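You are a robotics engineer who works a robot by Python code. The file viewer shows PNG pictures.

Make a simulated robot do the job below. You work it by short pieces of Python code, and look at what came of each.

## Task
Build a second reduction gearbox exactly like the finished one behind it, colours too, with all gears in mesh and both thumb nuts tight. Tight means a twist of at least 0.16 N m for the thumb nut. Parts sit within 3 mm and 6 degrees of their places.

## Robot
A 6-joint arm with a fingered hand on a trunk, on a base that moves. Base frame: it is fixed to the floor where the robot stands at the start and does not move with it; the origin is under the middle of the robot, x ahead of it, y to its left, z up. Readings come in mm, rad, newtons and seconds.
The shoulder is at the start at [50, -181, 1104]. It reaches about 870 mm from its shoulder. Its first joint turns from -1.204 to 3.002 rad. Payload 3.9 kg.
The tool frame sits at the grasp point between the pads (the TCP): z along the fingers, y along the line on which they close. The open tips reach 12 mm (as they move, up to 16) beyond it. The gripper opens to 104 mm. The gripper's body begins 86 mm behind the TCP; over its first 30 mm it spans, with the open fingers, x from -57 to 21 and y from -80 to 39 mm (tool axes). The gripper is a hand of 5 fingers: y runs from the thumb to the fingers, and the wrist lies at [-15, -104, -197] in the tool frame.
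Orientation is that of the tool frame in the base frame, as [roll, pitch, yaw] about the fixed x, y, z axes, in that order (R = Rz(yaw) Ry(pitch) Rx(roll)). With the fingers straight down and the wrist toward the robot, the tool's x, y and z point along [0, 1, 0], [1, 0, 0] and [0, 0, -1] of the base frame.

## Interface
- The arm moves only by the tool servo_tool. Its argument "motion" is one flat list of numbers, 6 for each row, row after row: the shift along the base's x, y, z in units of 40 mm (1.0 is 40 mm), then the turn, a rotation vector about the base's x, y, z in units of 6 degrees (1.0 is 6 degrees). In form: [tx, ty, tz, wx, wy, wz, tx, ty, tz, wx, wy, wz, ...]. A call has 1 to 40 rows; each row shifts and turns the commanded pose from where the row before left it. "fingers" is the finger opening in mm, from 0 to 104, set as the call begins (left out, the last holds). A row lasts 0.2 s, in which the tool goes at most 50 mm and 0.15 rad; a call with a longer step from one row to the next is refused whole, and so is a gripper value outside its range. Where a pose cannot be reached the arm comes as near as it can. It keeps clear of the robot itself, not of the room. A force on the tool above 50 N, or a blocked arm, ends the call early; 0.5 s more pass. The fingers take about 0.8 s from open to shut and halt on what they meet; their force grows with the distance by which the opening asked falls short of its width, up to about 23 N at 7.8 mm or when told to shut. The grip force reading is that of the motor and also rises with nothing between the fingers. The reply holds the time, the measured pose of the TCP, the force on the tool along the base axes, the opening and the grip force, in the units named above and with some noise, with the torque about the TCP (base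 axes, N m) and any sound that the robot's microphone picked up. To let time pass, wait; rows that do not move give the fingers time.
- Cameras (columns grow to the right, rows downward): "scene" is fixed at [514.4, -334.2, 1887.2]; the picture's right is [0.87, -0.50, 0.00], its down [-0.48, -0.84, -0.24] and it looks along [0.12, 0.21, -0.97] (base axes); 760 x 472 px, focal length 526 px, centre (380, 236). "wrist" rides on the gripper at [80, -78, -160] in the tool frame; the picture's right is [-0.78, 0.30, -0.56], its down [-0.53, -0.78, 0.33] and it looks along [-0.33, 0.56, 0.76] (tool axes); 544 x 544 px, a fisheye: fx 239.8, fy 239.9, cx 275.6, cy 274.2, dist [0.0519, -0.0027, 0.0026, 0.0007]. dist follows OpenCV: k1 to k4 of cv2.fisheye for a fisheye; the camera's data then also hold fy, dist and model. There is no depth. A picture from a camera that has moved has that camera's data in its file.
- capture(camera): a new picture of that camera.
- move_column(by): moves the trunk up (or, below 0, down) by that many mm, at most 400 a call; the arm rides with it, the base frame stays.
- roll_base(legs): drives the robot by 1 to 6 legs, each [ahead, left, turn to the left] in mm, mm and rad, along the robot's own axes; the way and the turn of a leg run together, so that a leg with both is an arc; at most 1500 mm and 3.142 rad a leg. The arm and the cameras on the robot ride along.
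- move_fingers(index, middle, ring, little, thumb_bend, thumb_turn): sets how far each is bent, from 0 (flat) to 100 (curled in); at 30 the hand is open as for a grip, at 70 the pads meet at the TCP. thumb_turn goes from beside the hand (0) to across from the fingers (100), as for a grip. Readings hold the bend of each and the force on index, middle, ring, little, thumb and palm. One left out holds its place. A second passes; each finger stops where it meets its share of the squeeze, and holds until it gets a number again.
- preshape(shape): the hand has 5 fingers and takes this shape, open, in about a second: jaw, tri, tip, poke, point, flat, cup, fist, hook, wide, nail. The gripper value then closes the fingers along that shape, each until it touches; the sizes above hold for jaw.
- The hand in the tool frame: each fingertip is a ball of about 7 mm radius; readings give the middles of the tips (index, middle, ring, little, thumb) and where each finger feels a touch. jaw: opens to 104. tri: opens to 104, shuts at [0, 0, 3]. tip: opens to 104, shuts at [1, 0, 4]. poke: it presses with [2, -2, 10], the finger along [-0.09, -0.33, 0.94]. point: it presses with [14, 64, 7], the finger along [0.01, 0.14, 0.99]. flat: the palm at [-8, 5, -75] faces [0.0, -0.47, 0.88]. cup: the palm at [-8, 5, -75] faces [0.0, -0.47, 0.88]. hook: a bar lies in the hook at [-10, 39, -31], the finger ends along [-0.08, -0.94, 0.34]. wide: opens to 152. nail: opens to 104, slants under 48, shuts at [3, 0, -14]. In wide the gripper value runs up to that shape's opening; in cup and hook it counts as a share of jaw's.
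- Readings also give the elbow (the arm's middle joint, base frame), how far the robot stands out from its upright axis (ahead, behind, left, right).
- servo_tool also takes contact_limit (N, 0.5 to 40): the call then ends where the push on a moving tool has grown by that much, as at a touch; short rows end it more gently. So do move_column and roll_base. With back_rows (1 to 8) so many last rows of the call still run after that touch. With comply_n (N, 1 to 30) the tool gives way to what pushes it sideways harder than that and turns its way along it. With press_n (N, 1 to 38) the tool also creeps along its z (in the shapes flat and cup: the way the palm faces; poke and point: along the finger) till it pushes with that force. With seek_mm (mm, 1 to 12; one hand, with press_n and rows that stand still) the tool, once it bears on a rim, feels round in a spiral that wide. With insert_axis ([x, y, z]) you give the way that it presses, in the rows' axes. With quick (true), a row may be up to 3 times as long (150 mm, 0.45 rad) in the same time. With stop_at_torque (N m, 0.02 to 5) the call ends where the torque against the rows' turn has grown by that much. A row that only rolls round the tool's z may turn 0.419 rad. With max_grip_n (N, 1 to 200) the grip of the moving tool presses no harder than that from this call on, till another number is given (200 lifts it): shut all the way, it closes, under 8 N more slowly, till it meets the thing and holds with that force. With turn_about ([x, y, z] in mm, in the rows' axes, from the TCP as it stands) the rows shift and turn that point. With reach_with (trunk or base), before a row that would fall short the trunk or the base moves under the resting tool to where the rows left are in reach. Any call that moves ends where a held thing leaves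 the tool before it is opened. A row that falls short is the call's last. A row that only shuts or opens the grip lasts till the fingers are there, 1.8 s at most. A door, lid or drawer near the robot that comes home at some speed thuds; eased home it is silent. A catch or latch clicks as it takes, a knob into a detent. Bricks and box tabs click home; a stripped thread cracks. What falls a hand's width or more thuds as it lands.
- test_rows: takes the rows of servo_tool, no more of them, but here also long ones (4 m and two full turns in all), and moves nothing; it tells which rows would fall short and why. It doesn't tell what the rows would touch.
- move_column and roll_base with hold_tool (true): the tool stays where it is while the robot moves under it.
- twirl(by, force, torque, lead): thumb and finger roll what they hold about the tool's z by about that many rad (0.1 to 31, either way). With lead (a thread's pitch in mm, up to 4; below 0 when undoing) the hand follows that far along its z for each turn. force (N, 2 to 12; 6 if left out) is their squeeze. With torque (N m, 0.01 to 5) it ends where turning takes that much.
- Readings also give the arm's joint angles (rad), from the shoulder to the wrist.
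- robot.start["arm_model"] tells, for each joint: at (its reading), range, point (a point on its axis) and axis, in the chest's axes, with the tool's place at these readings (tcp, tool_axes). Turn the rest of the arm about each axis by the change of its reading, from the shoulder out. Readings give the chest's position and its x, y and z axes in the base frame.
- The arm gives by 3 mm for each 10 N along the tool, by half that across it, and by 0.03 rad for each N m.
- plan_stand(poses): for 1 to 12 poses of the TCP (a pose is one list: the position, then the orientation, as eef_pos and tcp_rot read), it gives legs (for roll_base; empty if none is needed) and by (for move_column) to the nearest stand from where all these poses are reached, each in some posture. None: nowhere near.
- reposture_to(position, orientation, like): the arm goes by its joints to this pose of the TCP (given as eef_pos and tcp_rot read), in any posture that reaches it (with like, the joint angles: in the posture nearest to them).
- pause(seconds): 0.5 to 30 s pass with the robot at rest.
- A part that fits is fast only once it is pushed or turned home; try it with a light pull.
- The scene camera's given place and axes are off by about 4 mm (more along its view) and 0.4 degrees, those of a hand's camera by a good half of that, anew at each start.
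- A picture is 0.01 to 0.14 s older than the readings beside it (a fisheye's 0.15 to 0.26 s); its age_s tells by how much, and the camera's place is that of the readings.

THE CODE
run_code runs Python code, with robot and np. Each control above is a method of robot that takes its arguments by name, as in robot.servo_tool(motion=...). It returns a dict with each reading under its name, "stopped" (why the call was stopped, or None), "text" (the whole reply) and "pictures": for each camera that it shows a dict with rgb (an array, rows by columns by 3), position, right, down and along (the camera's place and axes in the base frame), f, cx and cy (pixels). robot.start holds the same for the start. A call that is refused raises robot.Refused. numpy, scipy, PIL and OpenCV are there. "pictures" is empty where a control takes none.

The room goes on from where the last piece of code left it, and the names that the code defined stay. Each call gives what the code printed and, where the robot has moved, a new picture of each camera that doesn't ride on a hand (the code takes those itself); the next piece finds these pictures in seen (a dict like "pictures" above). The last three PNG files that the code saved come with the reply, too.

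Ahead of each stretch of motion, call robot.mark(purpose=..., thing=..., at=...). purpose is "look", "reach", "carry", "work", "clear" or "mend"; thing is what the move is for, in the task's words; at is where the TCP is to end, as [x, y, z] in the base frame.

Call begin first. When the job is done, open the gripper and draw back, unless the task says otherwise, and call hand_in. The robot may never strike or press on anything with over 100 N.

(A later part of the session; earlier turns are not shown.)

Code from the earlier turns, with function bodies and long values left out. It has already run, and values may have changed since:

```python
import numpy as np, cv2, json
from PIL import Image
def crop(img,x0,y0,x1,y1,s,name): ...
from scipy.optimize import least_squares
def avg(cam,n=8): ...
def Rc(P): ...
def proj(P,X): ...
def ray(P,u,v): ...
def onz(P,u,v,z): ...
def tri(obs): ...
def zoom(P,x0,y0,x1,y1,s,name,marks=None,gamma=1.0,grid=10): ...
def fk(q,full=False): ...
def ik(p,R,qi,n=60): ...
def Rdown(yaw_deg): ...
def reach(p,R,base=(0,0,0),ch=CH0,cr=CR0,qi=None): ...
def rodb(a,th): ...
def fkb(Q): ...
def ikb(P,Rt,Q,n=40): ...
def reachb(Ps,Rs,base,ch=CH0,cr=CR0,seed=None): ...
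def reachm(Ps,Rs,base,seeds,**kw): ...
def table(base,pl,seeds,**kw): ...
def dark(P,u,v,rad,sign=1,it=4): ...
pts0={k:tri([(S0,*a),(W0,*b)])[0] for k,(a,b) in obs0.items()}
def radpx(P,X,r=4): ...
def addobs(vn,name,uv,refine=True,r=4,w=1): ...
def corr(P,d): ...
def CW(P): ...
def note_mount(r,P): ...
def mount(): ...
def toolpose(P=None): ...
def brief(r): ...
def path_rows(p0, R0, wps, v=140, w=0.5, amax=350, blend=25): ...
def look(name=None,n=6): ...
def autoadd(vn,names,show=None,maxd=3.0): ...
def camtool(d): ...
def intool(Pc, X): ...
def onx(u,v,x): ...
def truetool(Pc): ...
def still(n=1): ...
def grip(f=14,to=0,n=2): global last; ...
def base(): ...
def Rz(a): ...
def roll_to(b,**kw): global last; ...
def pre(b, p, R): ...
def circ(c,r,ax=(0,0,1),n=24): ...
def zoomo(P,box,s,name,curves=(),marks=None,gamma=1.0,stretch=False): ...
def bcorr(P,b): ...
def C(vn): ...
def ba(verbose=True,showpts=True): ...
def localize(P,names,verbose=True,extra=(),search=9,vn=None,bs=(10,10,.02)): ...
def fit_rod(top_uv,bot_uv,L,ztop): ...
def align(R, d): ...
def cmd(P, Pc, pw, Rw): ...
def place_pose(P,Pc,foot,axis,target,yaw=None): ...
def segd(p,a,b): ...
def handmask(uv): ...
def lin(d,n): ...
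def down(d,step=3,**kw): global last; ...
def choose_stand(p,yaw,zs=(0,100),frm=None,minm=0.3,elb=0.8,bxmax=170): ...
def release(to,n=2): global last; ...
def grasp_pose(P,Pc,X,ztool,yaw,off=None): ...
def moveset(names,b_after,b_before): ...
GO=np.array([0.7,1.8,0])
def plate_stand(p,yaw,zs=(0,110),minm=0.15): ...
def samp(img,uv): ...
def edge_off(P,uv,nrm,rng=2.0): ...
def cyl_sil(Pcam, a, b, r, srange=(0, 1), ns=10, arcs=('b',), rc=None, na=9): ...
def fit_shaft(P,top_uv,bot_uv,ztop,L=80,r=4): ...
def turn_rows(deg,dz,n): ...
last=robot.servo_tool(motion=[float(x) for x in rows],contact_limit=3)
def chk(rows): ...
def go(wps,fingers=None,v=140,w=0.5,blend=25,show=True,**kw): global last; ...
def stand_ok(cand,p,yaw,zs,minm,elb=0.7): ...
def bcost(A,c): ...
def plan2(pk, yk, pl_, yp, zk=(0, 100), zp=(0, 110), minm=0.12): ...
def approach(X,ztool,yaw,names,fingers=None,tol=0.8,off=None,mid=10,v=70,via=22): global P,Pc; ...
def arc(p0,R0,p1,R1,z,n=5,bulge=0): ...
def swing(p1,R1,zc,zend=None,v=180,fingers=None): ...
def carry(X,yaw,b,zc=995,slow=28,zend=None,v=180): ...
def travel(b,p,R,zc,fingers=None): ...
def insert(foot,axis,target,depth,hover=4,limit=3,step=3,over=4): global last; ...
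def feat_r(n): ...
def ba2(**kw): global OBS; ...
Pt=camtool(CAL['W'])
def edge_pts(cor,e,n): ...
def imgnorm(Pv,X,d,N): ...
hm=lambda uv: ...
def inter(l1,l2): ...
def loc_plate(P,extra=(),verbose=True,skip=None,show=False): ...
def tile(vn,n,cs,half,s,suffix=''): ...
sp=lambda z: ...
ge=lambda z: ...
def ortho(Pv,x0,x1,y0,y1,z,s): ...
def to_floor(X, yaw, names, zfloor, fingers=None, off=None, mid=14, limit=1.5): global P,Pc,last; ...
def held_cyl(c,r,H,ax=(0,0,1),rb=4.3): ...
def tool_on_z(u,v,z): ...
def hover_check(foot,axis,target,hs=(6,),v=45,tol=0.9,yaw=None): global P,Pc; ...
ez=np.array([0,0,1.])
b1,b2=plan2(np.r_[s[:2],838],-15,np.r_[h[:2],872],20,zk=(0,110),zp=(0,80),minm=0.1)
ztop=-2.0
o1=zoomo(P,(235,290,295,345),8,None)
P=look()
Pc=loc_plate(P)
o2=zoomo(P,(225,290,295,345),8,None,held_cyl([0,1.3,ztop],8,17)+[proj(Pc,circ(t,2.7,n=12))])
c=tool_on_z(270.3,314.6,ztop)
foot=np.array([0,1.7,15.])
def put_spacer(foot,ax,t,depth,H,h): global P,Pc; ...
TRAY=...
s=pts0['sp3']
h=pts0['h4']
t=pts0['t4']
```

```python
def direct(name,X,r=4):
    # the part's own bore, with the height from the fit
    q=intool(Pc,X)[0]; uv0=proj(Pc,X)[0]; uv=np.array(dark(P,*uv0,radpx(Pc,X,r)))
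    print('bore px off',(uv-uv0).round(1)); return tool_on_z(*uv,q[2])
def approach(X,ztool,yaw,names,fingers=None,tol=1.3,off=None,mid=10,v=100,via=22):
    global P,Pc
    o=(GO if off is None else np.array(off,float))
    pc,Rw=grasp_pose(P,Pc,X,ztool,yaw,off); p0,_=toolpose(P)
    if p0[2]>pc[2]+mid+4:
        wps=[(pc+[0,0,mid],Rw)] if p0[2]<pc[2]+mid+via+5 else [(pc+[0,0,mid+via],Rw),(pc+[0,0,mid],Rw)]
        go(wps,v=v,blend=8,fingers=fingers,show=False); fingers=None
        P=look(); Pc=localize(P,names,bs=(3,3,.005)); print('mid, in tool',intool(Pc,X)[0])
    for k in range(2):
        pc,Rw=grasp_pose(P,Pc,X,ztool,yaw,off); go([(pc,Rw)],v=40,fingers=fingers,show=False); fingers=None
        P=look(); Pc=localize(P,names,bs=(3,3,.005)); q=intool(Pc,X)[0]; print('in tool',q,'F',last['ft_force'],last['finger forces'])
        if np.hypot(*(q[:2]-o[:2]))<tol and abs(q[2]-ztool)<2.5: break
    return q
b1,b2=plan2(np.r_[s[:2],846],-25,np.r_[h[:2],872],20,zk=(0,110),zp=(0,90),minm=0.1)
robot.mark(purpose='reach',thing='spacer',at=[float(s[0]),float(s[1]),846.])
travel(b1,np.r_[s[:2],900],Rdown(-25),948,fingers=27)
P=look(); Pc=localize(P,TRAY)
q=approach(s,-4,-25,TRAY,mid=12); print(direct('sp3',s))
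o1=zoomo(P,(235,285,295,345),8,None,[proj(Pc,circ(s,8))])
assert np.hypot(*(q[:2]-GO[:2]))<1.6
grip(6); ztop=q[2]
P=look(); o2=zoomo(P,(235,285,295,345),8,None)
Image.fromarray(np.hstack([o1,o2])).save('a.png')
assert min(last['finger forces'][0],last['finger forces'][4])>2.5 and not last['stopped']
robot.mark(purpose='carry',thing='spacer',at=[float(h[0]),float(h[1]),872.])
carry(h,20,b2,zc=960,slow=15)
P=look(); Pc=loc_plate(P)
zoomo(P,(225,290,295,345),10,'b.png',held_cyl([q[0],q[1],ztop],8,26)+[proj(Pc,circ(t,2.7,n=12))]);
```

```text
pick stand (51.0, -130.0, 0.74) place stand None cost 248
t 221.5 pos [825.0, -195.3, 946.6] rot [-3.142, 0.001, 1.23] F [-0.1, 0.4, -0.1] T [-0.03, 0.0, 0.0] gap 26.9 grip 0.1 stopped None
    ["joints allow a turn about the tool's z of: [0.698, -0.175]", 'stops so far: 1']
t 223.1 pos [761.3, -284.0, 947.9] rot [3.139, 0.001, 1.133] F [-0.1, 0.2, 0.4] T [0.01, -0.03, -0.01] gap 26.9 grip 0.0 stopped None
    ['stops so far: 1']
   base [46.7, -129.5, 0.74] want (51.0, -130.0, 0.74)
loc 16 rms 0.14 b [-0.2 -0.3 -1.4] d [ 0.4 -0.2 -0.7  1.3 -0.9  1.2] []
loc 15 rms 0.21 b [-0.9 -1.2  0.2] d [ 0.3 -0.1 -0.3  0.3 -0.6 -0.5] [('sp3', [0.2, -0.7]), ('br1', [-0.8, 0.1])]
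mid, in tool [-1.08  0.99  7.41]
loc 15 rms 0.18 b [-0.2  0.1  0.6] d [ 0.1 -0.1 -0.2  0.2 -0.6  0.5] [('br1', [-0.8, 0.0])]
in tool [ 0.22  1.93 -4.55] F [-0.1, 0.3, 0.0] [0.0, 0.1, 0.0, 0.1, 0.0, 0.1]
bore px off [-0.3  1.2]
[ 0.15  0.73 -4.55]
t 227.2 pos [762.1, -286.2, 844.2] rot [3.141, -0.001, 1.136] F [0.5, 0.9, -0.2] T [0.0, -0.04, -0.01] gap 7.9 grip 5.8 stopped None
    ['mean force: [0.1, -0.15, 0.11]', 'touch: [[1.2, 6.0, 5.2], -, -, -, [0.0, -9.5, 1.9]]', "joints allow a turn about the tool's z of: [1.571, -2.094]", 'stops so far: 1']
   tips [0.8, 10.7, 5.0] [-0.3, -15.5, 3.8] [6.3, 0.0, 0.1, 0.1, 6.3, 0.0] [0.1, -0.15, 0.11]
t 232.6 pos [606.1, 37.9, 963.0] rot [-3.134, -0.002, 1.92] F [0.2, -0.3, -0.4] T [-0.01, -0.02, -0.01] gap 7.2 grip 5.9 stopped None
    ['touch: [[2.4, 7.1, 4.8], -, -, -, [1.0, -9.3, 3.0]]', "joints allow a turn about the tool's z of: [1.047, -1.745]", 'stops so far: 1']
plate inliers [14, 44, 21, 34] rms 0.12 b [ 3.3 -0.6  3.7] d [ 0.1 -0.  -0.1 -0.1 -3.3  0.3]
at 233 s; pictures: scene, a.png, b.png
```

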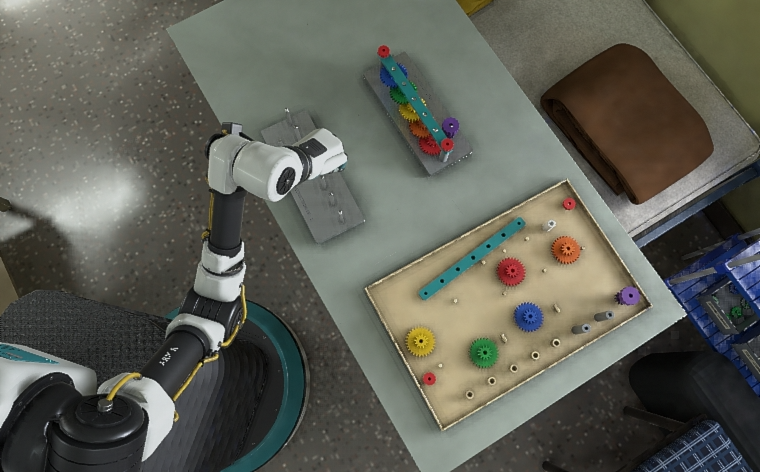

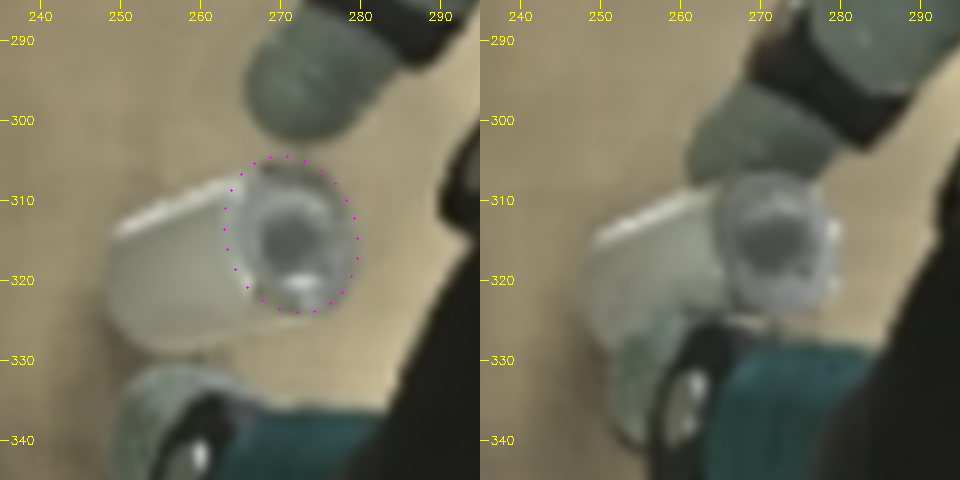

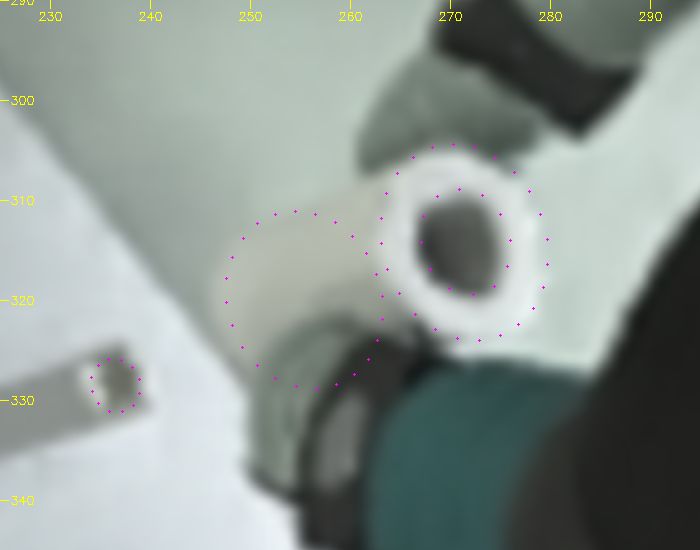

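```python
def thumbmask(uv,rad=13):
    tt=proj(Pt,np.array(last['fingertips'])[4])[0]+[0,-1.5]
    return np.array([segd(p,tt,(295,338))<rad for p in uv])
def fit_cyl(P,top_uv,ztop,L,r,x0=(0,0),srange=(0.35,0.95),rng=1.8):
    a=tool_on_z(*top_uv,ztop)
    def ends(x):
        d=np.array([x[0],x[1],1.]); d/=np.linalg.norm(d); return a,a+L*d
    def sil(x): return cyl_sil(Pt,*ends(x),r,srange,8,na=14)
    x=np.array(x0,float)
    for it in range(4):
        uv,n=sil(x); t_,gm,ok=edge_off(P,uv,n,rng); ok&=(gm>3)&~thumbmask(uv); tg=uv+t_[:,None]*n
        s_=least_squares(lambda y:np.r_[(((sil(y[:2])[0]+y[2]*n-tg)*n).sum(1))[ok]/0.2,y[2]/0.15,y[:2]/0.1],np.r_[x,0],loss='cauchy',x_scale=[.01,.01,1]); x=s_.x[:2]
    a,b=ends(x); print('cyl top',a,'foot',b,'tilt',np.degrees(x),'n',ok.sum(),'rms %.2f'%(np.sqrt((s_.fun[:-3]**2).mean())*0.2))
    return a,b,tg[ok]
uv=dark(P,270.9,314.6,4.6); print(uv)
a,b,tg=fit_cyl(P,uv,ztop,26,8); ax=(b-a)/26
zoomo(P,(235,295,290,340),10,'b.png',held_cyl(a,8,26,ax),marks=tg)
if np.degrees(np.arccos(ax[2]))<6: put_spacer(b,ax,t,54,26,h)
```

```text
(np.float64(270.7841704973533), np.float64(314.74967496266447))
cyl top [ 0.7   1.08 -4.55] foot [ 1.22  0.36 21.44] tilt [ 1.15 -1.58] n 14 rms 0.35
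plate inliers [17, 44, 21, 27] rms 0.13 b [ 1.5 -2.5 -0. ] d [ 0.4 -0.2 -0.8  1.  -1.   1.8]
foot-target [-0.39 -0.74  5.19] axis [   0.6   -0.1 -100. ]
t 237.8 pos [601.7, 38.5, 873.4] rot [3.115, 0.018, 1.917] F [-0.2, -0.1, 0.2] T [0.04, -0.03, 0.0] gap 7.1 grip 5.7 stopped None
    ['touch: [[1.0, 7.0, 4.5], -, -, -, [0.9, -7.9, 3.0]]', "joints allow a turn about the tool's z of: [1.571, -1.92]", 'stops so far: 1']
sunk 51.7 of 54.0 xy drift [-0.7  -0.11] turn 0
t 239.3 pos [601.6, 38.6, 873.7] rot [3.115, 0.018, 1.917] F [-0.1, -0.7, -0.7] T [0.0, -0.01, -0.03] gap 28.0 grip 0.0 stopped None
    ['mean force: [0.11, 0.39, -0.05]', "joints allow a turn about the tool's z of: [1.571, -1.92]", 'stops so far: 1']
plate inliers [12, 43, 21, 16] rms 0.15 b [ 1.3 -1.9 -3. ] d [ 0.  -0.  -0.1  0.2 -0.4  0.6]
at 240 s; pictures: scene, b.png, a.png
```

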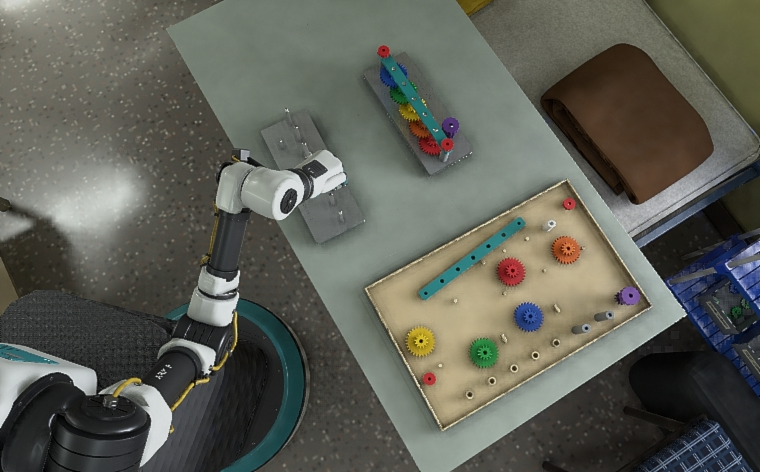

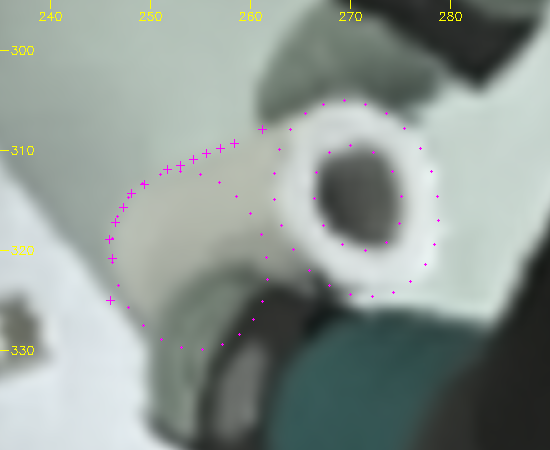

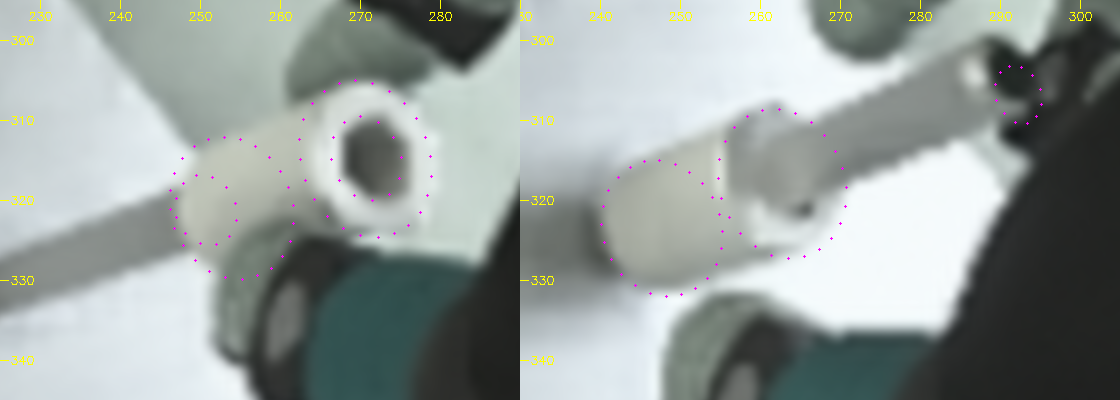

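```python
TRAY.remove('sp3')
s=pts0['sp4']; h=pts0['h5']; t=pts0['t5']
b1,b2=plan2(np.r_[s[:2],850],0,np.r_[h[:2],872],20,zk=(0,115),zp=(0,95),minm=0.1)
robot.mark(purpose='reach',thing='spacer',at=[float(s[0]),float(s[1]),852.])
travel(b1,np.r_[s[:2],905],Rdown(0),948,fingers=27)
P=look(); Pc=localize(P,TRAY,vn='W15'); P15=P
q=approach(s,-6,0,TRAY,mid=12); print(direct('sp4',s))
o1=zoomo(P,(235,285,295,345),8,None,[proj(Pc,circ(s,8))])
Image.fromarray(o1).save('a.png')
assert np.hypot(*(q[:2]-GO[:2]))<1.6
grip(6); ztop=q[2]
P=look(); o2=zoomo(P,(235,285,295,345),8,None)
Image.fromarray(np.hstack([o1,o2])).save('a.png')
assert min(last['finger forces'][0],last['finger forces'][4])>2.5 and not last['stopped']
robot.mark(purpose='carry',thing='spacer',at=[float(h[0]),float(h[1]),872.])
carry(h,20,b2,zc=967,slow=15)
P=look(); Pc=loc_plate(P)
uv=dark(P,*proj(Pt,q)[0],4.6); print(uv)
a,b,tg=fit_cyl(P,uv,ztop,35,8,rng=2.5); ax=(b-a)/35
zoomo(P,(225,295,290,340),10,'b.png',held_cyl(a,8,35,ax)+[proj(Pc,circ(t,2.7,n=12))],marks=tg);
```

```text
pick stand (119.0, -230.0, 0.94) place stand None cost 364
t 245.4 pos [872.5, -331.7, 947.3] rot [-3.14, 0.005, 1.372] F [-0.3, 0.0, 0.2] T [0.02, 0.0, 0.01] gap 26.6 grip 0.0 stopped None
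    ["joints allow a turn about the tool's z of: [0.873, -0.873]", 'stops so far: 1']
t 247.6 pos [967.8, -263.2, 946.5] rot [-3.138, 0.001, 1.569] F [0.5, 0.8, -1.2] T [0.01, -0.03, 0.03] gap 26.6 grip 0.1 stopped None
    ['stops so far: 1']
   base [120.0, -228.8, 0.942] want (119.0, -230.0, 0.94)
loc 10 rms 0.13 b [ 1.8 -2.7 -2.6] d [ 0.2 -0.1 -0.3  0.9 -4.5  2.1] []
loc ['red', 'blue', 'sp4', 'br4', 'br5', 'br6', 'br7', 'nut2'] rms 0.13 b [ 2.5 -2.5 -2.6] d [-0.2  0.1  0.3  0.3 -2.8  1.4] []
mid, in tool [-0.98  3.19  5.64]
loc ['red', 'blue', 'br5', 'br6', 'br7', 'nut2'] rms 0.15 b [ 1.6 -1.7 -3. ] d [-0.4  0.2  0.4  0.3 -4.4  1.8] []
in tool [ 1.9   2.22 -5.16] F [-0.2, -0.3, -0.4] [0.0, 0.0, 0.1, 0.1, 0.0, 0.2]
bore px off [-0.1  0.1]
[ 1.99  1.98 -5.16]
t 251.7 pos [966.2, -264.6, 854.7] rot [3.141, 0.008, 1.576] F [0.5, 0.2, 0.7] T [0.01, -0.01, -0.01] gap 7.3 grip 6.0 stopped None
    ['mean force: [0.02, -0.02, 0.38]', 'touch: [[2.6, 7.6, 5.1], -, -, -, [1.4, -7.6, 3.4]]', "joints allow a turn about the tool's z of: [0.698, -0.698]", 'stops so far: 1']
   tips [0.8, 12.0, 5.9] [0.2, -13.2, 2.4] [6.6, 0.0, 0.0, 0.0, 6.6, 0.0] [0.02, -0.02, 0.38]
t 257.0 pos [603.2, -0.8, 967.8] rot [3.14, -0.007, 1.92] F [0.0, 0.6, 0.3] T [0.02, 0.03, 0.03] gap 7.9 grip 6.2 stopped None
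    ['touch: [[2.0, 8.1, 4.5], -, -, -, [0.7, -6.6, 2.9]]', "joints allow a turn about the tool's z of: [0.349, -1.92]", 'stops so far: 1']
plate inliers [16, 37, 19, 38] rms 0.14 b [ 2.  -2.8 -1.4] d [ 0.3 -0.2 -1.3 -0.5 -0.9  0.1]
(np.float64(269.6250205425441), np.float64(312.0253878831141))
cyl top [ 2.78  2.32 -5.16] foot [ 2.78  0.96 29.81] tilt [ 0.01 -2.23] n 18 rms 0.53
at 257 s; pictures: scene, a.png, b.png
```

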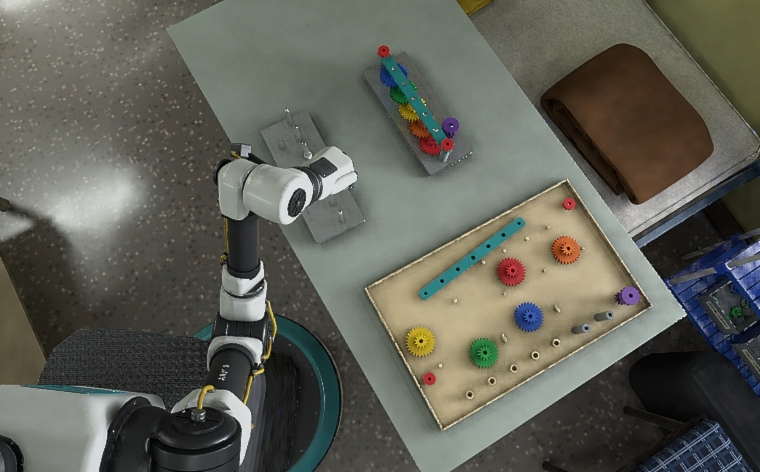

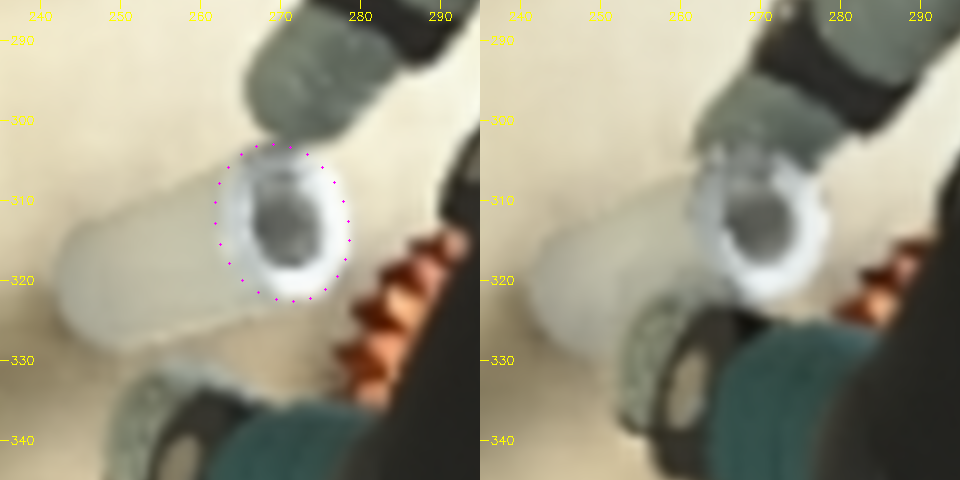

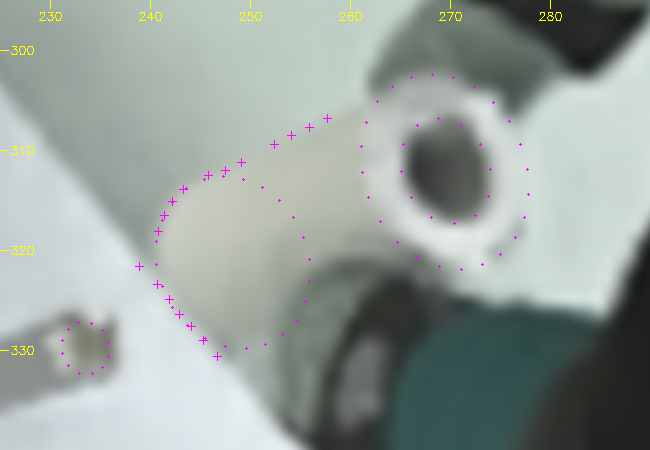

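```python
put_spacer(b,ax,t,62,35,h)
zoomo(P,(90,110,330,400),3.5,'b.png');
```

```text
plate inliers [15, 38, 19, 30] rms 0.14 b [ 0.8 -1.4  0.1] d [ 0.3 -0.2 -0.7  1.1  0.4  0.5]
foot-target [-0.07 -0.46  5.09] axis [  -0.1    0.3 -100. ]
t 262.9 pos [602.0, -3.7, 872.6] rot [3.104, -0.002, 1.922] F [-0.2, -0.6, 0.2] T [0.01, 0.01, 0.03] gap 8.1 grip 6.1 stopped None
    ['touch: [[1.8, 6.6, 4.6], -, -, -, [2.5, -8.3, 4.2]]', "joints allow a turn about the tool's z of: [0.0, 0.0]", 'stops so far: 1']
sunk 61.5 of 62.0 xy drift [0.39 0.97] turn 0
t 264.4 pos [602.1, -3.7, 873.0] rot [3.104, -0.002, 1.922] F [-0.4, 0.2, 0.6] T [0.0, -0.01, 0.01] gap 27.5 grip 0.1 stopped None
    ['mean force: [-0.07, 0.09, 0.19]', "joints allow a turn about the tool's z of: [0.0, 0.0]", 'stops so far: 1']
plate inliers [20, 41, 13, 13] rms 0.16 b [ 0.5 -2.4 -1.6] d [ 0.2 -0.1 -0.2 -0.1  0.3 -0.1]
at 264 s; pictures: scene, a.png, b.png
```

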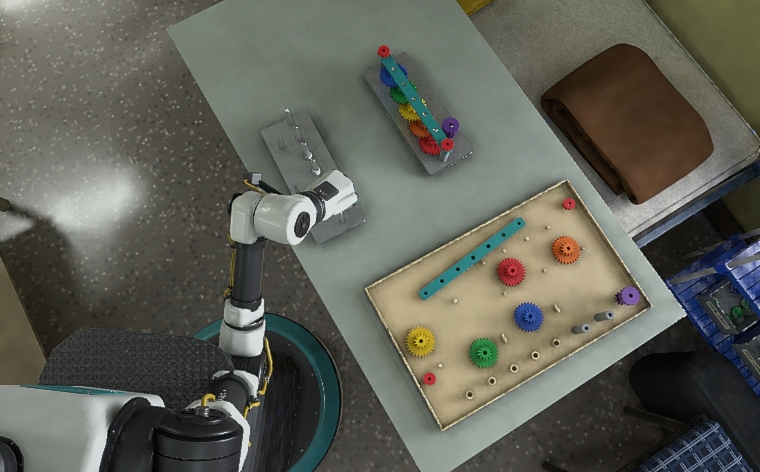

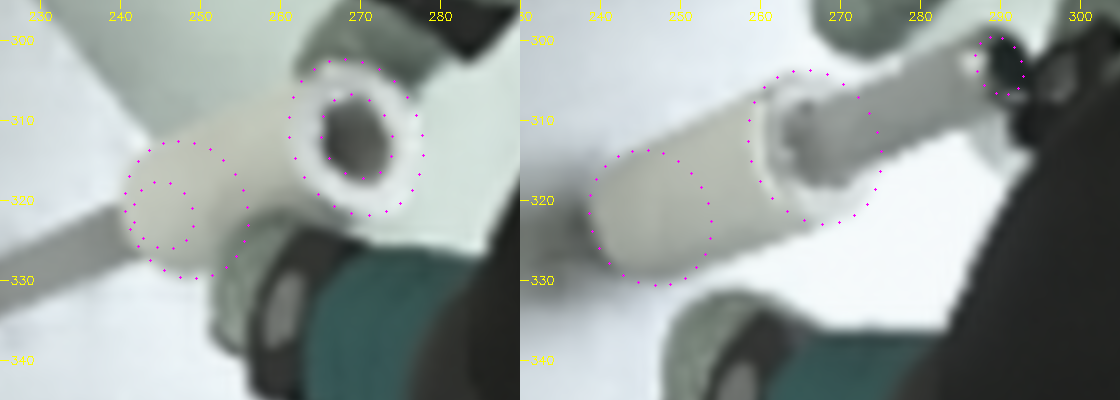

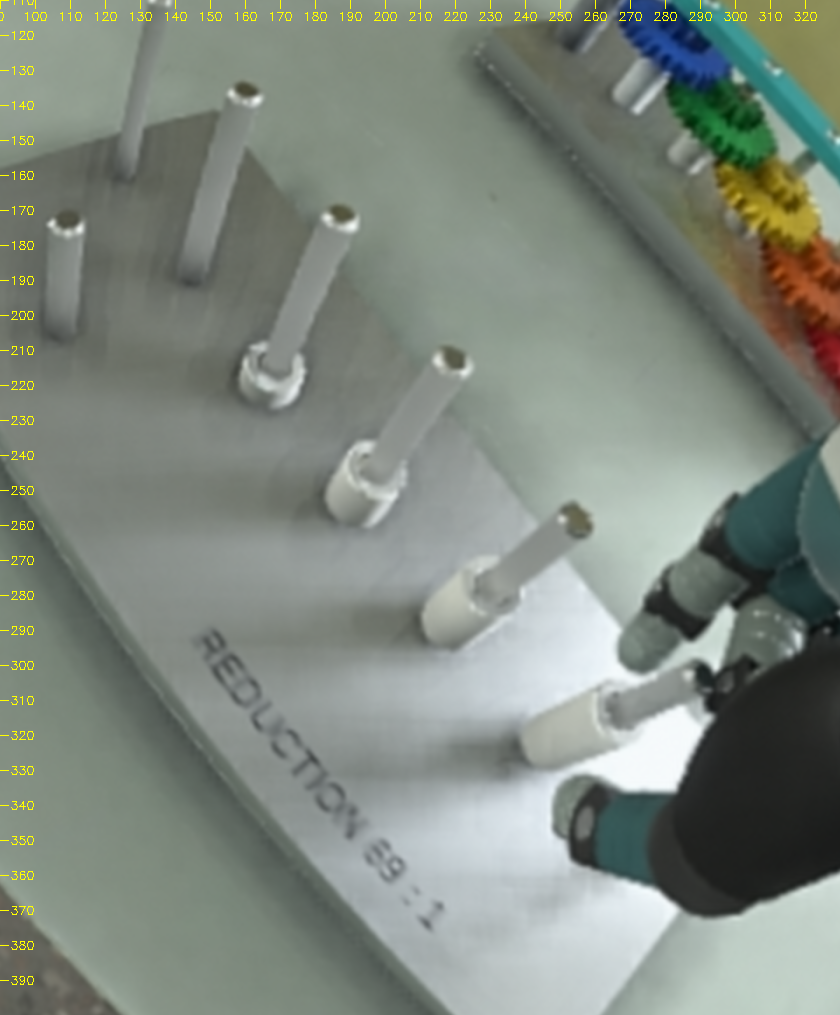

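```python
TRAY.remove('sp4')
def phase(Pv,c,N,rs,rref,R=None,mask=None,arcr=None):
    # angle (deg, about the frame's z, from its x) of a tooth middle, modulo the pitch
    R=np.eye(3) if R is None else R
    th=np.linspace(0,2*np.pi,N*16,endpoint=False); e=np.c_[np.cos(th),np.sin(th),0*th]@R.T
    img=Pv['rgb'].astype(float); uvr=proj(Pv,c+rref*e); ref=samp(img,uvr); sig=0; ok=np.ones(len(th),bool)
    for r_ in rs:
        uv=proj(Pv,c+r_*e); sig=sig+np.linalg.norm(samp(img,uv)-ref,axis=1)
        if mask is not None: ok&=~mask(uv)
    if mask is not None: ok&=~mask(uvr)
    if arcr is not None: ok&=np.abs((np.degrees(th)-arcr[0]+180)%360-180)<arcr[1]
    from scipy.ndimage import uniform_filter1d,minimum_filter1d
    s_=sig-uniform_filter1d(sig,16,mode='wrap'); s_=s_/(np.sqrt(uniform_filter1d(s_**2,32,mode='wrap'))+6)
    ok=minimum_filter1d(ok.astype(int),9,mode='wrap')>0
    z=-(s_*np.exp(1j*N*th))[ok].mean() if ok.any() else 0j
    return (np.degrees(np.angle(z))/N)%(360/N),abs(z)*1.414,ok.mean()
def gear_phase(Pv,top,R=None,mask=None,sg=-1):
    ez_=np.array([0,0,1.]) if R is None else R[:,2]
    return phase(Pv,top,12,(11.5,12.5),7.2,R,mask),phase(Pv,top+sg*10*ez_,28,(27.5,28.5),22.5,R,mask)
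for g in ['red','orange','yellow','green','blue']:
    for vn in ['S2','W8','W10','W12','W14','W15']:
        Pv=C(vn); uv=proj(Pv,pts0[g])[0]
        if vn[0]=='W' and (handmask(uv) or np.hypot(*(uv-272))>235): continue
        a_,b_=gear_phase(Pv,pts0[g],mask=hm if vn[0]=='W' else None); print(g,vn,np.round(a_,2),np.round(b_,2))
```

```text
red S2 [2.76 0.64 1.  ] [3.18 0.43 1.  ]
red W8 [1.96 0.81 1.  ] [2.47 0.78 1.  ]
red W10 [2.12 0.81 1.  ] [2.45 0.76 1.  ]
red W12 [2.34 0.84 1.  ] [2.43 0.78 1.  ]
red W15 [2.52 0.86 1.  ] [2.47 0.79 1.  ]
orange S2 [10.21  0.78  1.  ] [1.38 0.58 1.  ]
orange W8 [9.52 0.62 1.  ] [1.27 0.68 1.  ]
orange W10 [9.76 0.68 1.  ] [1.26 0.71 1.  ]
orange W12 [9.59 0.77 1.  ] [1.3  0.77 1.  ]
orange W14 [9.14 0.77 1.  ] [1.21 0.76 1.  ]
yellow S2 [20.97  0.78  1.  ] [4.3  0.56 1.  ]
green S2 [16.45  0.68  1.  ] [3.99 0.3  1.  ]
green W8 [16.05  0.84  1.  ] [3.67 0.66 1.  ]
green W10 [16.19  0.87  1.  ] [3.68 0.65 1.  ]
green W12 [15.65  0.87  1.  ] [3.54 0.66 1.  ]
blue S2 [1.94 0.69 1.  ] [7.02 0.34 1.  ]
blue W8 [1.99 0.74 1.  ] [6.6  0.69 1.  ]
blue W10 [2.12 0.84 1.  ] [6.61 0.73 1.  ]
blue W12 [1.9  0.87 1.  ] [6.58 0.78 1.  ]
blue W14 [2.28 0.8  1.  ] [6.49 0.76 1.  ]
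blue W15 [2.46 0.81 1.  ] [6.65 0.75 1.  ]
at 264 s; pictures: none, as the robot has not moved
```

```python
def gap_yaw(ph,want): return want+((ph+15-want+15)%30-15)
s=pts0['red']; h=pts0['h1']; t=pts0['t1']; yk=gap_yaw(2.2,-15); print(yk)
b1,b2=plan2(np.r_[s[:2],843],yk,np.r_[h[:2],870],25,zk=(0,110),zp=(0,85),minm=0.1)
robot.mark(purpose='reach',thing='red gear',at=[float(s[0]),float(s[1]),844.])
travel(b1,np.r_[s[:2],900],Rdown(yk),948,fingers=37)
P=look(); Pc=localize(P,TRAY); print(gear_phase(Pc,s,mask=hm))
q=to_floor(s,yk,TRAY,833.5,mid=14)
zoomo(P,(215,265,315,365),7,'a.png',[proj(Pc,circ(s,14)),proj(Pc,circ(s-[0,0,10],30,n=56))]); print(direct('red',s))
```

```text
-12.799999999999997
pick stand (34.0, -230.0, 0.94) place stand None cost 237
t 268.6 pos [937.3, -303.5, 946.1] rot [-3.136, 0.005, 1.351] F [-0.4, -0.5, -1.2] T [0.0, 0.01, 0.01] gap 35.5 grip 0.0 stopped None
    ["joints allow a turn about the tool's z of: [1.047, -1.396]", 'stops so far: 1']
t 270.4 pos [851.1, -304.6, 946.5] rot [-3.136, 0.007, 1.348] F [-0.1, -0.5, 0.4] T [-0.05, -0.03, -0.02] gap 35.5 grip 0.0 stopped None
    ['stops so far: 1']
   base [35.0, -230.6, 0.939] want (34.0, -230.0, 0.94)
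loc 13 rms 0.16 b [-2.2 -1.3  0.6] d [ 0.5 -0.3 -1.   2.9 -0.7  1.9] [('br1', [-0.6, -0.1])]
((np.float64(2.279429609539639), np.float64(0.7447773425646244), np.float64(1.0)), (np.float64(2.204360799534648), np.float64(0.7073745379826497), np.float64(1.0)))
loc 11 rms 0.15 b [-0.1 -0.6  1.7] d [-0.1  0.1  0.2  0.8 -1.9  1.4] []
mid, in tool [ 0.08  0.96 15.78]
t 274.0 pos [848.6, -304.9, 844.9] rot [-3.139, -0.002, 1.347] F [-0.4, 0.7, 0.5] T [-0.02, 0.03, 0.01] gap 35.7 grip 0.0 stopped stopped in row 8: the force on the tool changed by as much as was asked; the commanded pose now lies on the row's line, as far along as the tool got
    ['touch: [[2.5, 28.1, 11.7], -, -, -, -]', "joints allow a turn about the tool's z of: [0.873, -1.222]", 'stops so far: 1', "stopped in row 8: the force on the tool changed by as much as was asked; the commanded pose now lies on the row's line, as far along as the tool got"]
loc 11 rms 0.18 b [ 0.7 -0.5  1.1] d [ 0.  -0.  -0.   2.8 -2.3  3.7] [('green', [-0.1, 0.5])]
in tool [1.28 1.1  2.04] tcp z 843.8999637549829 [0.7, 0.0, 0.0, 0.0, 0.0, 0.1] [-0.2, 25.9, 3.8] [0.0, -26.4, 3.5]
bore px off [-0.4 -0.3]
[1.81 1.03 2.04]
at 274 s; pictures: scene, a.png
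```

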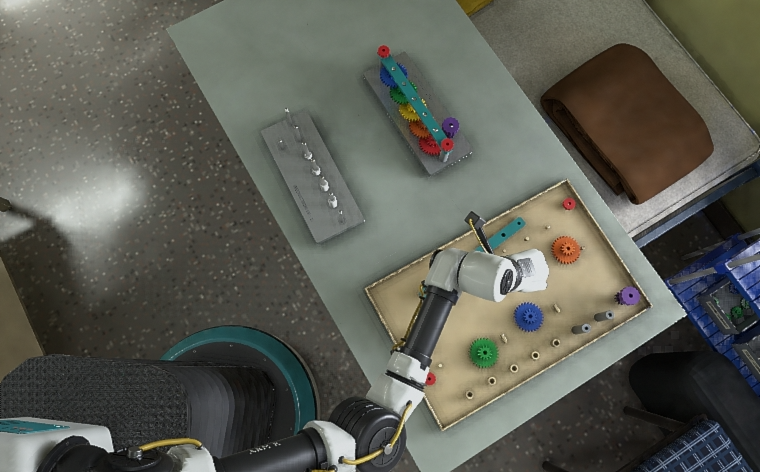

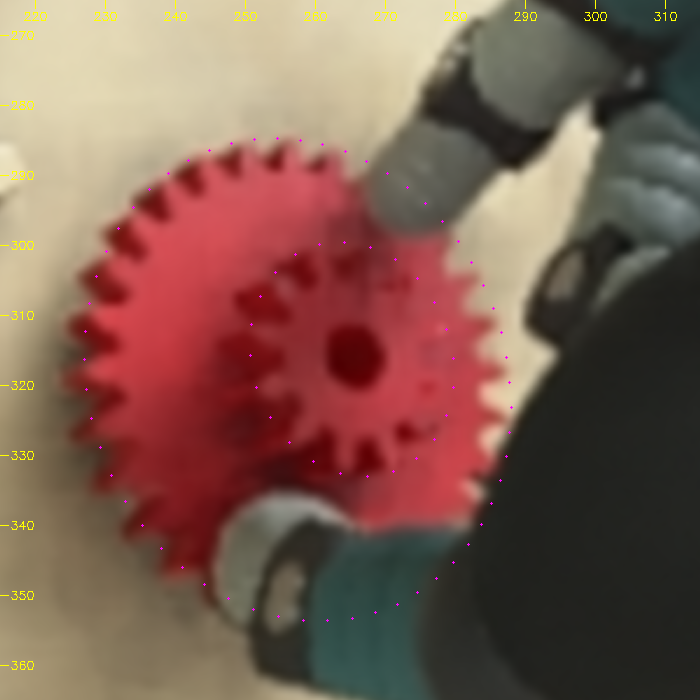

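```python
grip(8); ztop=q[2]
P=look(); o1=zoomo(P,(215,275,305,360),6,None)
p0,R0=toolpose()
robot.mark(purpose='carry',thing='red gear',at=[float(h[0]),float(h[1]),872.])
go([(p0+[0,0,20],R0)],v=35)
print(last['fingertips'],last['finger forces'])
P=look()
def gear_curves(c,ax=(0,0,1)):
    ax=np.array(ax,float); return [proj(Pt,circ(c,14,ax)),proj(Pt,circ(c,4.3,ax,n=12)),proj(Pt,circ(c+10*ax,30,ax,n=56)),proj(Pt,circ(c+18*ax,30,ax,n=56))]
uv=dark(P,265.7,316,4.4); c=tool_on_z(*uv,ztop); print(c)
o2=zoomo(P,(215,275,305,360),6,None,gear_curves(c))
Image.fromarray(np.hstack([o1,o2])).save('a.png')
```

```text
t 275.5 pos [847.9, -304.1, 844.0] rot [-3.138, -0.002, 1.347] F [-0.3, -0.8, 0.6] T [0.01, 0.0, -0.02] gap 25.7 grip 8.1 stopped None
    ['mean force: [0.1, -0.25, 0.63]', 'touch: [[1.0, 13.6, 3.2], -, -, -, [0.1, -13.6, 3.2]]', "joints allow a turn about the tool's z of: [0.873, -1.222]", 'stops so far: 1']
   tips [1.7, 18.0, 3.7] [0.3, -18.8, 2.3] [6.8, 0.0, 0.0, 0.0, 6.5, 0.0] [0.1, -0.25, 0.63]
t 276.8 pos [848.7, -305.8, 865.1] rot [-3.139, -0.002, 1.347] F [0.5, 0.5, 0.4] T [-0.03, 0.0, 0.01] gap 24.3 grip 8.3 stopped None
    ['touch: [[0.8, 13.7, 4.2], -, -, -, [0.5, -13.2, 4.0]]', "joints allow a turn about the tool's z of: [0.873, -1.222]", 'stops so far: 1']
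[[1.7, 18.0, 3.7], [-7.7, -3.0, -57.1], [-25.1, -5.1, -65.1], [-37.4, -5.0, -70.5], [0.8, -18.7, 2.6]] [7.1, 0.0, 0.0, 0.0, 6.5, 0.0]
[1.32 1.07 2.04]
at 277 s; pictures: scene, a.png
```

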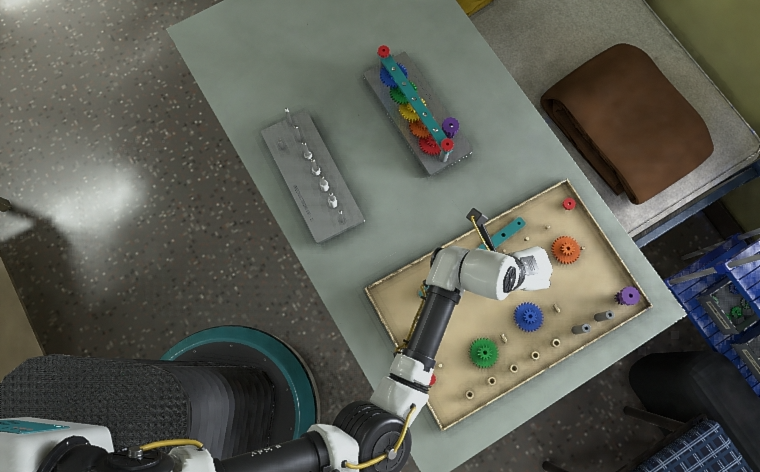

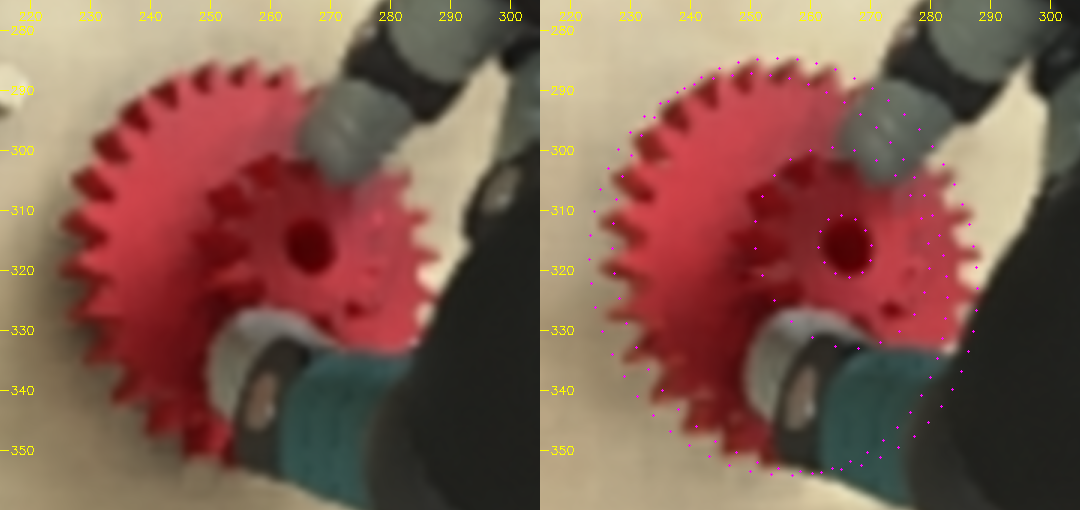

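```python
carry(h,25,b2,zc=958,slow=0)
print(last['fingertips'],last['finger forces'],last['joint angles'])
P=look(); Pc=loc_plate(P)
uv=dark(P,*uv,4.4); c=tool_on_z(*uv,ztop); print(c)
def gear_curves(c,ax=(0,0,1)):
    ax=np.array(ax,float); return [proj(Pt,circ(c,13.6,ax)),proj(Pt,circ(c,4.3,ax,n=12)),proj(Pt,circ(c+10*ax,29.4,ax,n=56)),proj(Pt,circ(c+17*ax,29.4,ax,n=56))]
zoomo(P,(170,260,305,400),6,'a.png',gear_curves(c)+[Pc['edges'],proj(Pc,circ(h,4,n=12)),proj(Pc,circ(pts0['post'],2.7,n=12)),proj(Pc,circ(pts0['studA'],2,n=12))]);
```

```text
t 279.4 pos [808.2, -118.5, 958.2] rot [-3.14, -0.002, 1.584] F [0.4, -0.2, 0.0] T [0.02, -0.06, 0.0] gap 8.8 grip 0.0 stopped stopped in row 12: the held thing left the tool; the commanded pose is now the measured one
    ["joints allow a turn about the tool's z of: [1.047, -1.571]", 'stops so far: 1', 'stopped in row 12: the held thing left the tool; the commanded pose is now the measured one']
Traceback (most recent call last):
  File "code84", line 2, in <module>
    carry(h,25,b2,zc=958,slow=0)
    ~~~~~^^^^^^^^^^^^^^^^^^^^^^^
  File "code46", line 24, in carry
    if b is None: swing(X,Rdown(yaw),zc,zend,v)
                  ~~~~~^^^^^^^^^^^^^^^^^^^^^^^^
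  File "code46", line 18, in swing
    if t.startswith('every row'): return go(wps,v=v,blend=25,fingers=fingers)
                                         ~~^^^^^^^^^^^^^^^^^^^^^^^^^^^^^^^^^^
  File "code41", line 19, in go
    if last['stopped'] and 'contact_limit' not in kw: raise RuntimeError('stopped')
                                                      ^^^^^^^^^^^^^^^^^^^^^^^^^^^^^
RuntimeError: stopped
at 280 s; pictures: scene
```

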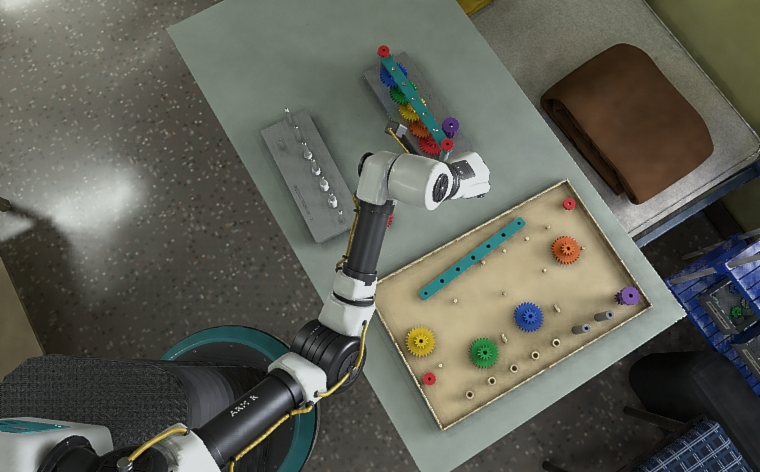

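```python
print(last['text'])
P=look(); zoom(P,0,0,544,544,2,'a.png',grid=50)
S3=avg('scene',4); zoom(S3,300,120,480,300,5,'b.png',grid=20);
```

```text
clock: 279.4
eef_pos: [808.2, -118.5, 958.2]
tcp_rot: [-3.14, -0.002, 1.584]
ft_force: [0.4, -0.2, 0.0]
ft_torque: [0.02, -0.06, 0.0]
finger_gap: 8.8
grasp_force: 0.0
shape: tip
bend: [66.0, 93.0, 95.0, 96.0, 67.0, 100.0]
finger forces: [0.1, 0.1, 0.0, 0.0, 0.0, 0.0]
fingertips: [[1.5, 11.5, 3.2], [-7.5, -4.5, -47.6], [-25.1, -7.6, -56.1], [-35.8, -8.7, -61.7], [-0.3, -12.3, 3.3]]
joint angles: [0.689, 0.593, 0.0, 1.318, 0.079, -1.513, 0.686]
elbow: [453.1, -278.7, 1033.0]
joints allow a turn about the tool's z of: [1.047, -1.571]
trunk travel left (down, up): [-337.0, 120.0]
robot x, y, heading: [35.1, -230.6, 0.94]
stands out: [588.0, 322.0, 284.0, 614.0]
chest position: [29.0, -250.2, 1233.3]
chest axes: [[0.589, 0.8071, -0.0403], [-0.8076, 0.5897, 0.0047], [0.0276, 0.0298, 0.9992]]
stops so far: 1
stopped in row 12: the held thing left the tool; the commanded pose is now the measured one
at 280 s; pictures: a.png, b.png
```

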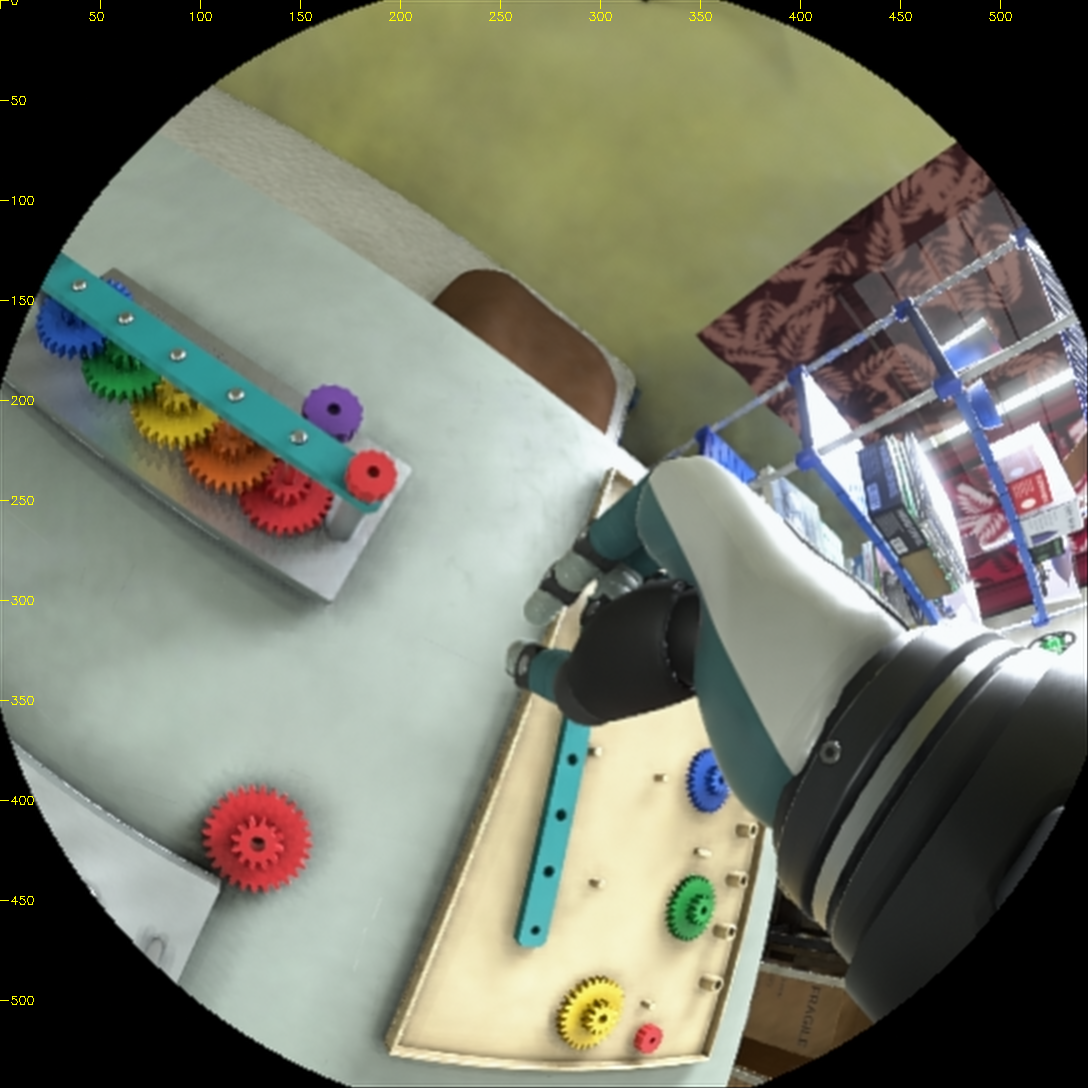

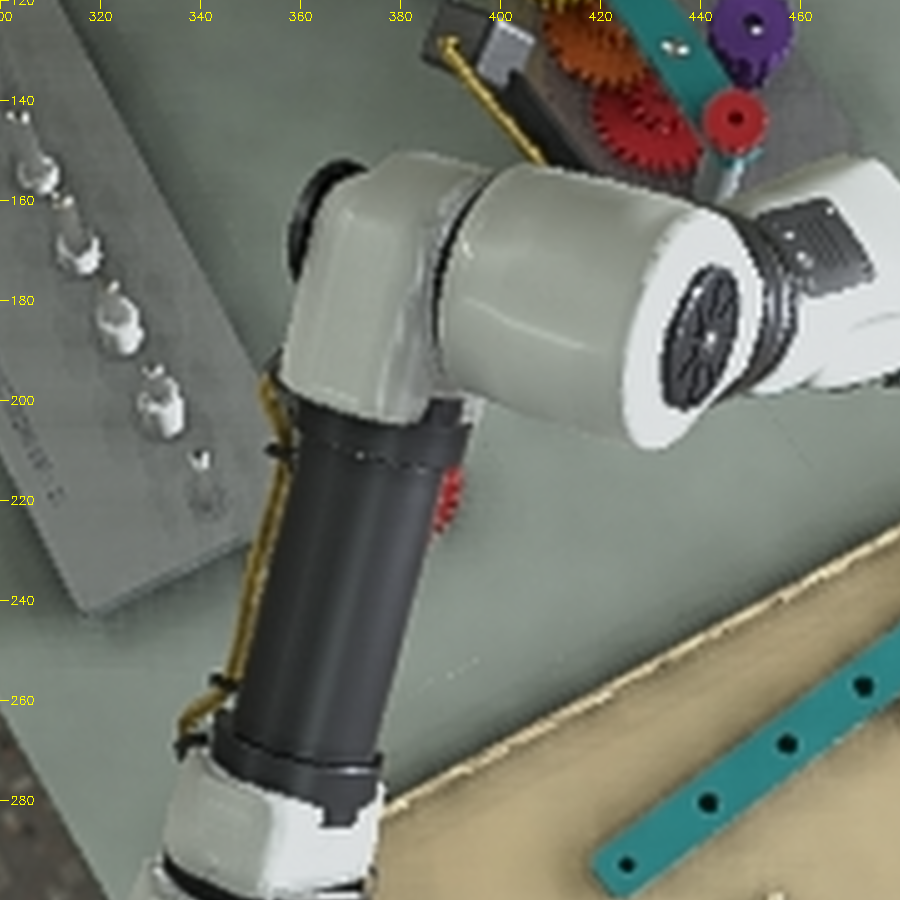

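```python
Pfall=P
Pc=localize(P,['br1','br2','br3','br4','green','yellow','nut1','mnutB'],vn='W16')
uv=dark(P,129,421.5,3.8); s=onz(Pc,*uv,838.6); print(s); pts0['red']=s.copy()
ph=gear_phase(Pc,s,mask=hm); print(ph); yk=gap_yaw(ph[0][0],45); print(yk)
print(stand_ok(base(),np.r_[s[:2],835],yk,(0,110),0.1))
robot.mark(purpose='mend',thing='red gear',at=[float(s[0]),float(s[1]),838.])
last=robot.preshape(shape='nail'); print(last['fingertips'],last['finger_gap'])
swing(np.r_[s[:2],900],Rdown(yk),957,zend=885,fingers=38,v=140)
last=robot.pause(seconds=0.5); print(last['fingertips'],last['finger_gap'],last['bend'])
P=look(); Pc=loc_plate(P)
zoomo(P,(180,250,340,400),7,'a.png',[Pc['edges'],proj(Pc,circ(s,4.3,n=12))],marks=proj(Pt,np.array(last['fingertips'])[[0,4]]));
```

```text
loc ['br1', 'br2', 'br3', 'br4', 'green', 'yellow', 'mnutB'] rms 0.14 b [ 0.2 -4.2 -0.3] d [-0.2  0.1  0.3  0.4 -1.5  0.9] [('br1', [-0.5, -0.1])]
[675.13 -71.58 838.6 ]
((np.float64(10.279832583132261), np.float64(0.782782751572739), np.float64(1.0)), (np.float64(5.551139343233346), np.float64(0.8214356955410889), np.float64(1.0)))
55.27983258313226
(array([ True]), array([0.61]), array([[ 0.32,  0.79,  1.84,  0.75, -1.4 ,  0.17]]), array([[ 438.83, -384.05, 1017.1 ]]))
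[[-0.5, 56.4, 2.4], [-7.5, -4.5, -47.6], [-25.1, -7.6, -56.1], [-35.8, -8.7, -61.7], [0.3, -56.8, 1.7]] 91.7
t 284.4 pos [677.2, -71.9, 886.3] rot [-3.138, 0.006, 2.536] F [-0.2, 0.8, 0.1] T [0.0, -0.03, 0.0] gap 37.1 grip 0.1 stopped None
    ["joints allow a turn about the tool's z of: [2.094, -1.571]", 'stops so far: 1']
[[2.0, 26.1, -13.4], [-8.9, -4.1, -46.8], [-25.0, -6.6, -54.9], [-36.2, -7.9, -61.5], [2.4, -27.0, -15.2]] 37.1 [67.0, 93.0, 95.0, 96.0, 45.0, 100.0]
plate inliers [15, 44, 16, 25] rms 0.21 b [ 1.7  0.2 -5.8] d [  0.2  -0.2  -1.8  -0.7   1.6 -10.7]
at 285 s; pictures: scene, a.png
```

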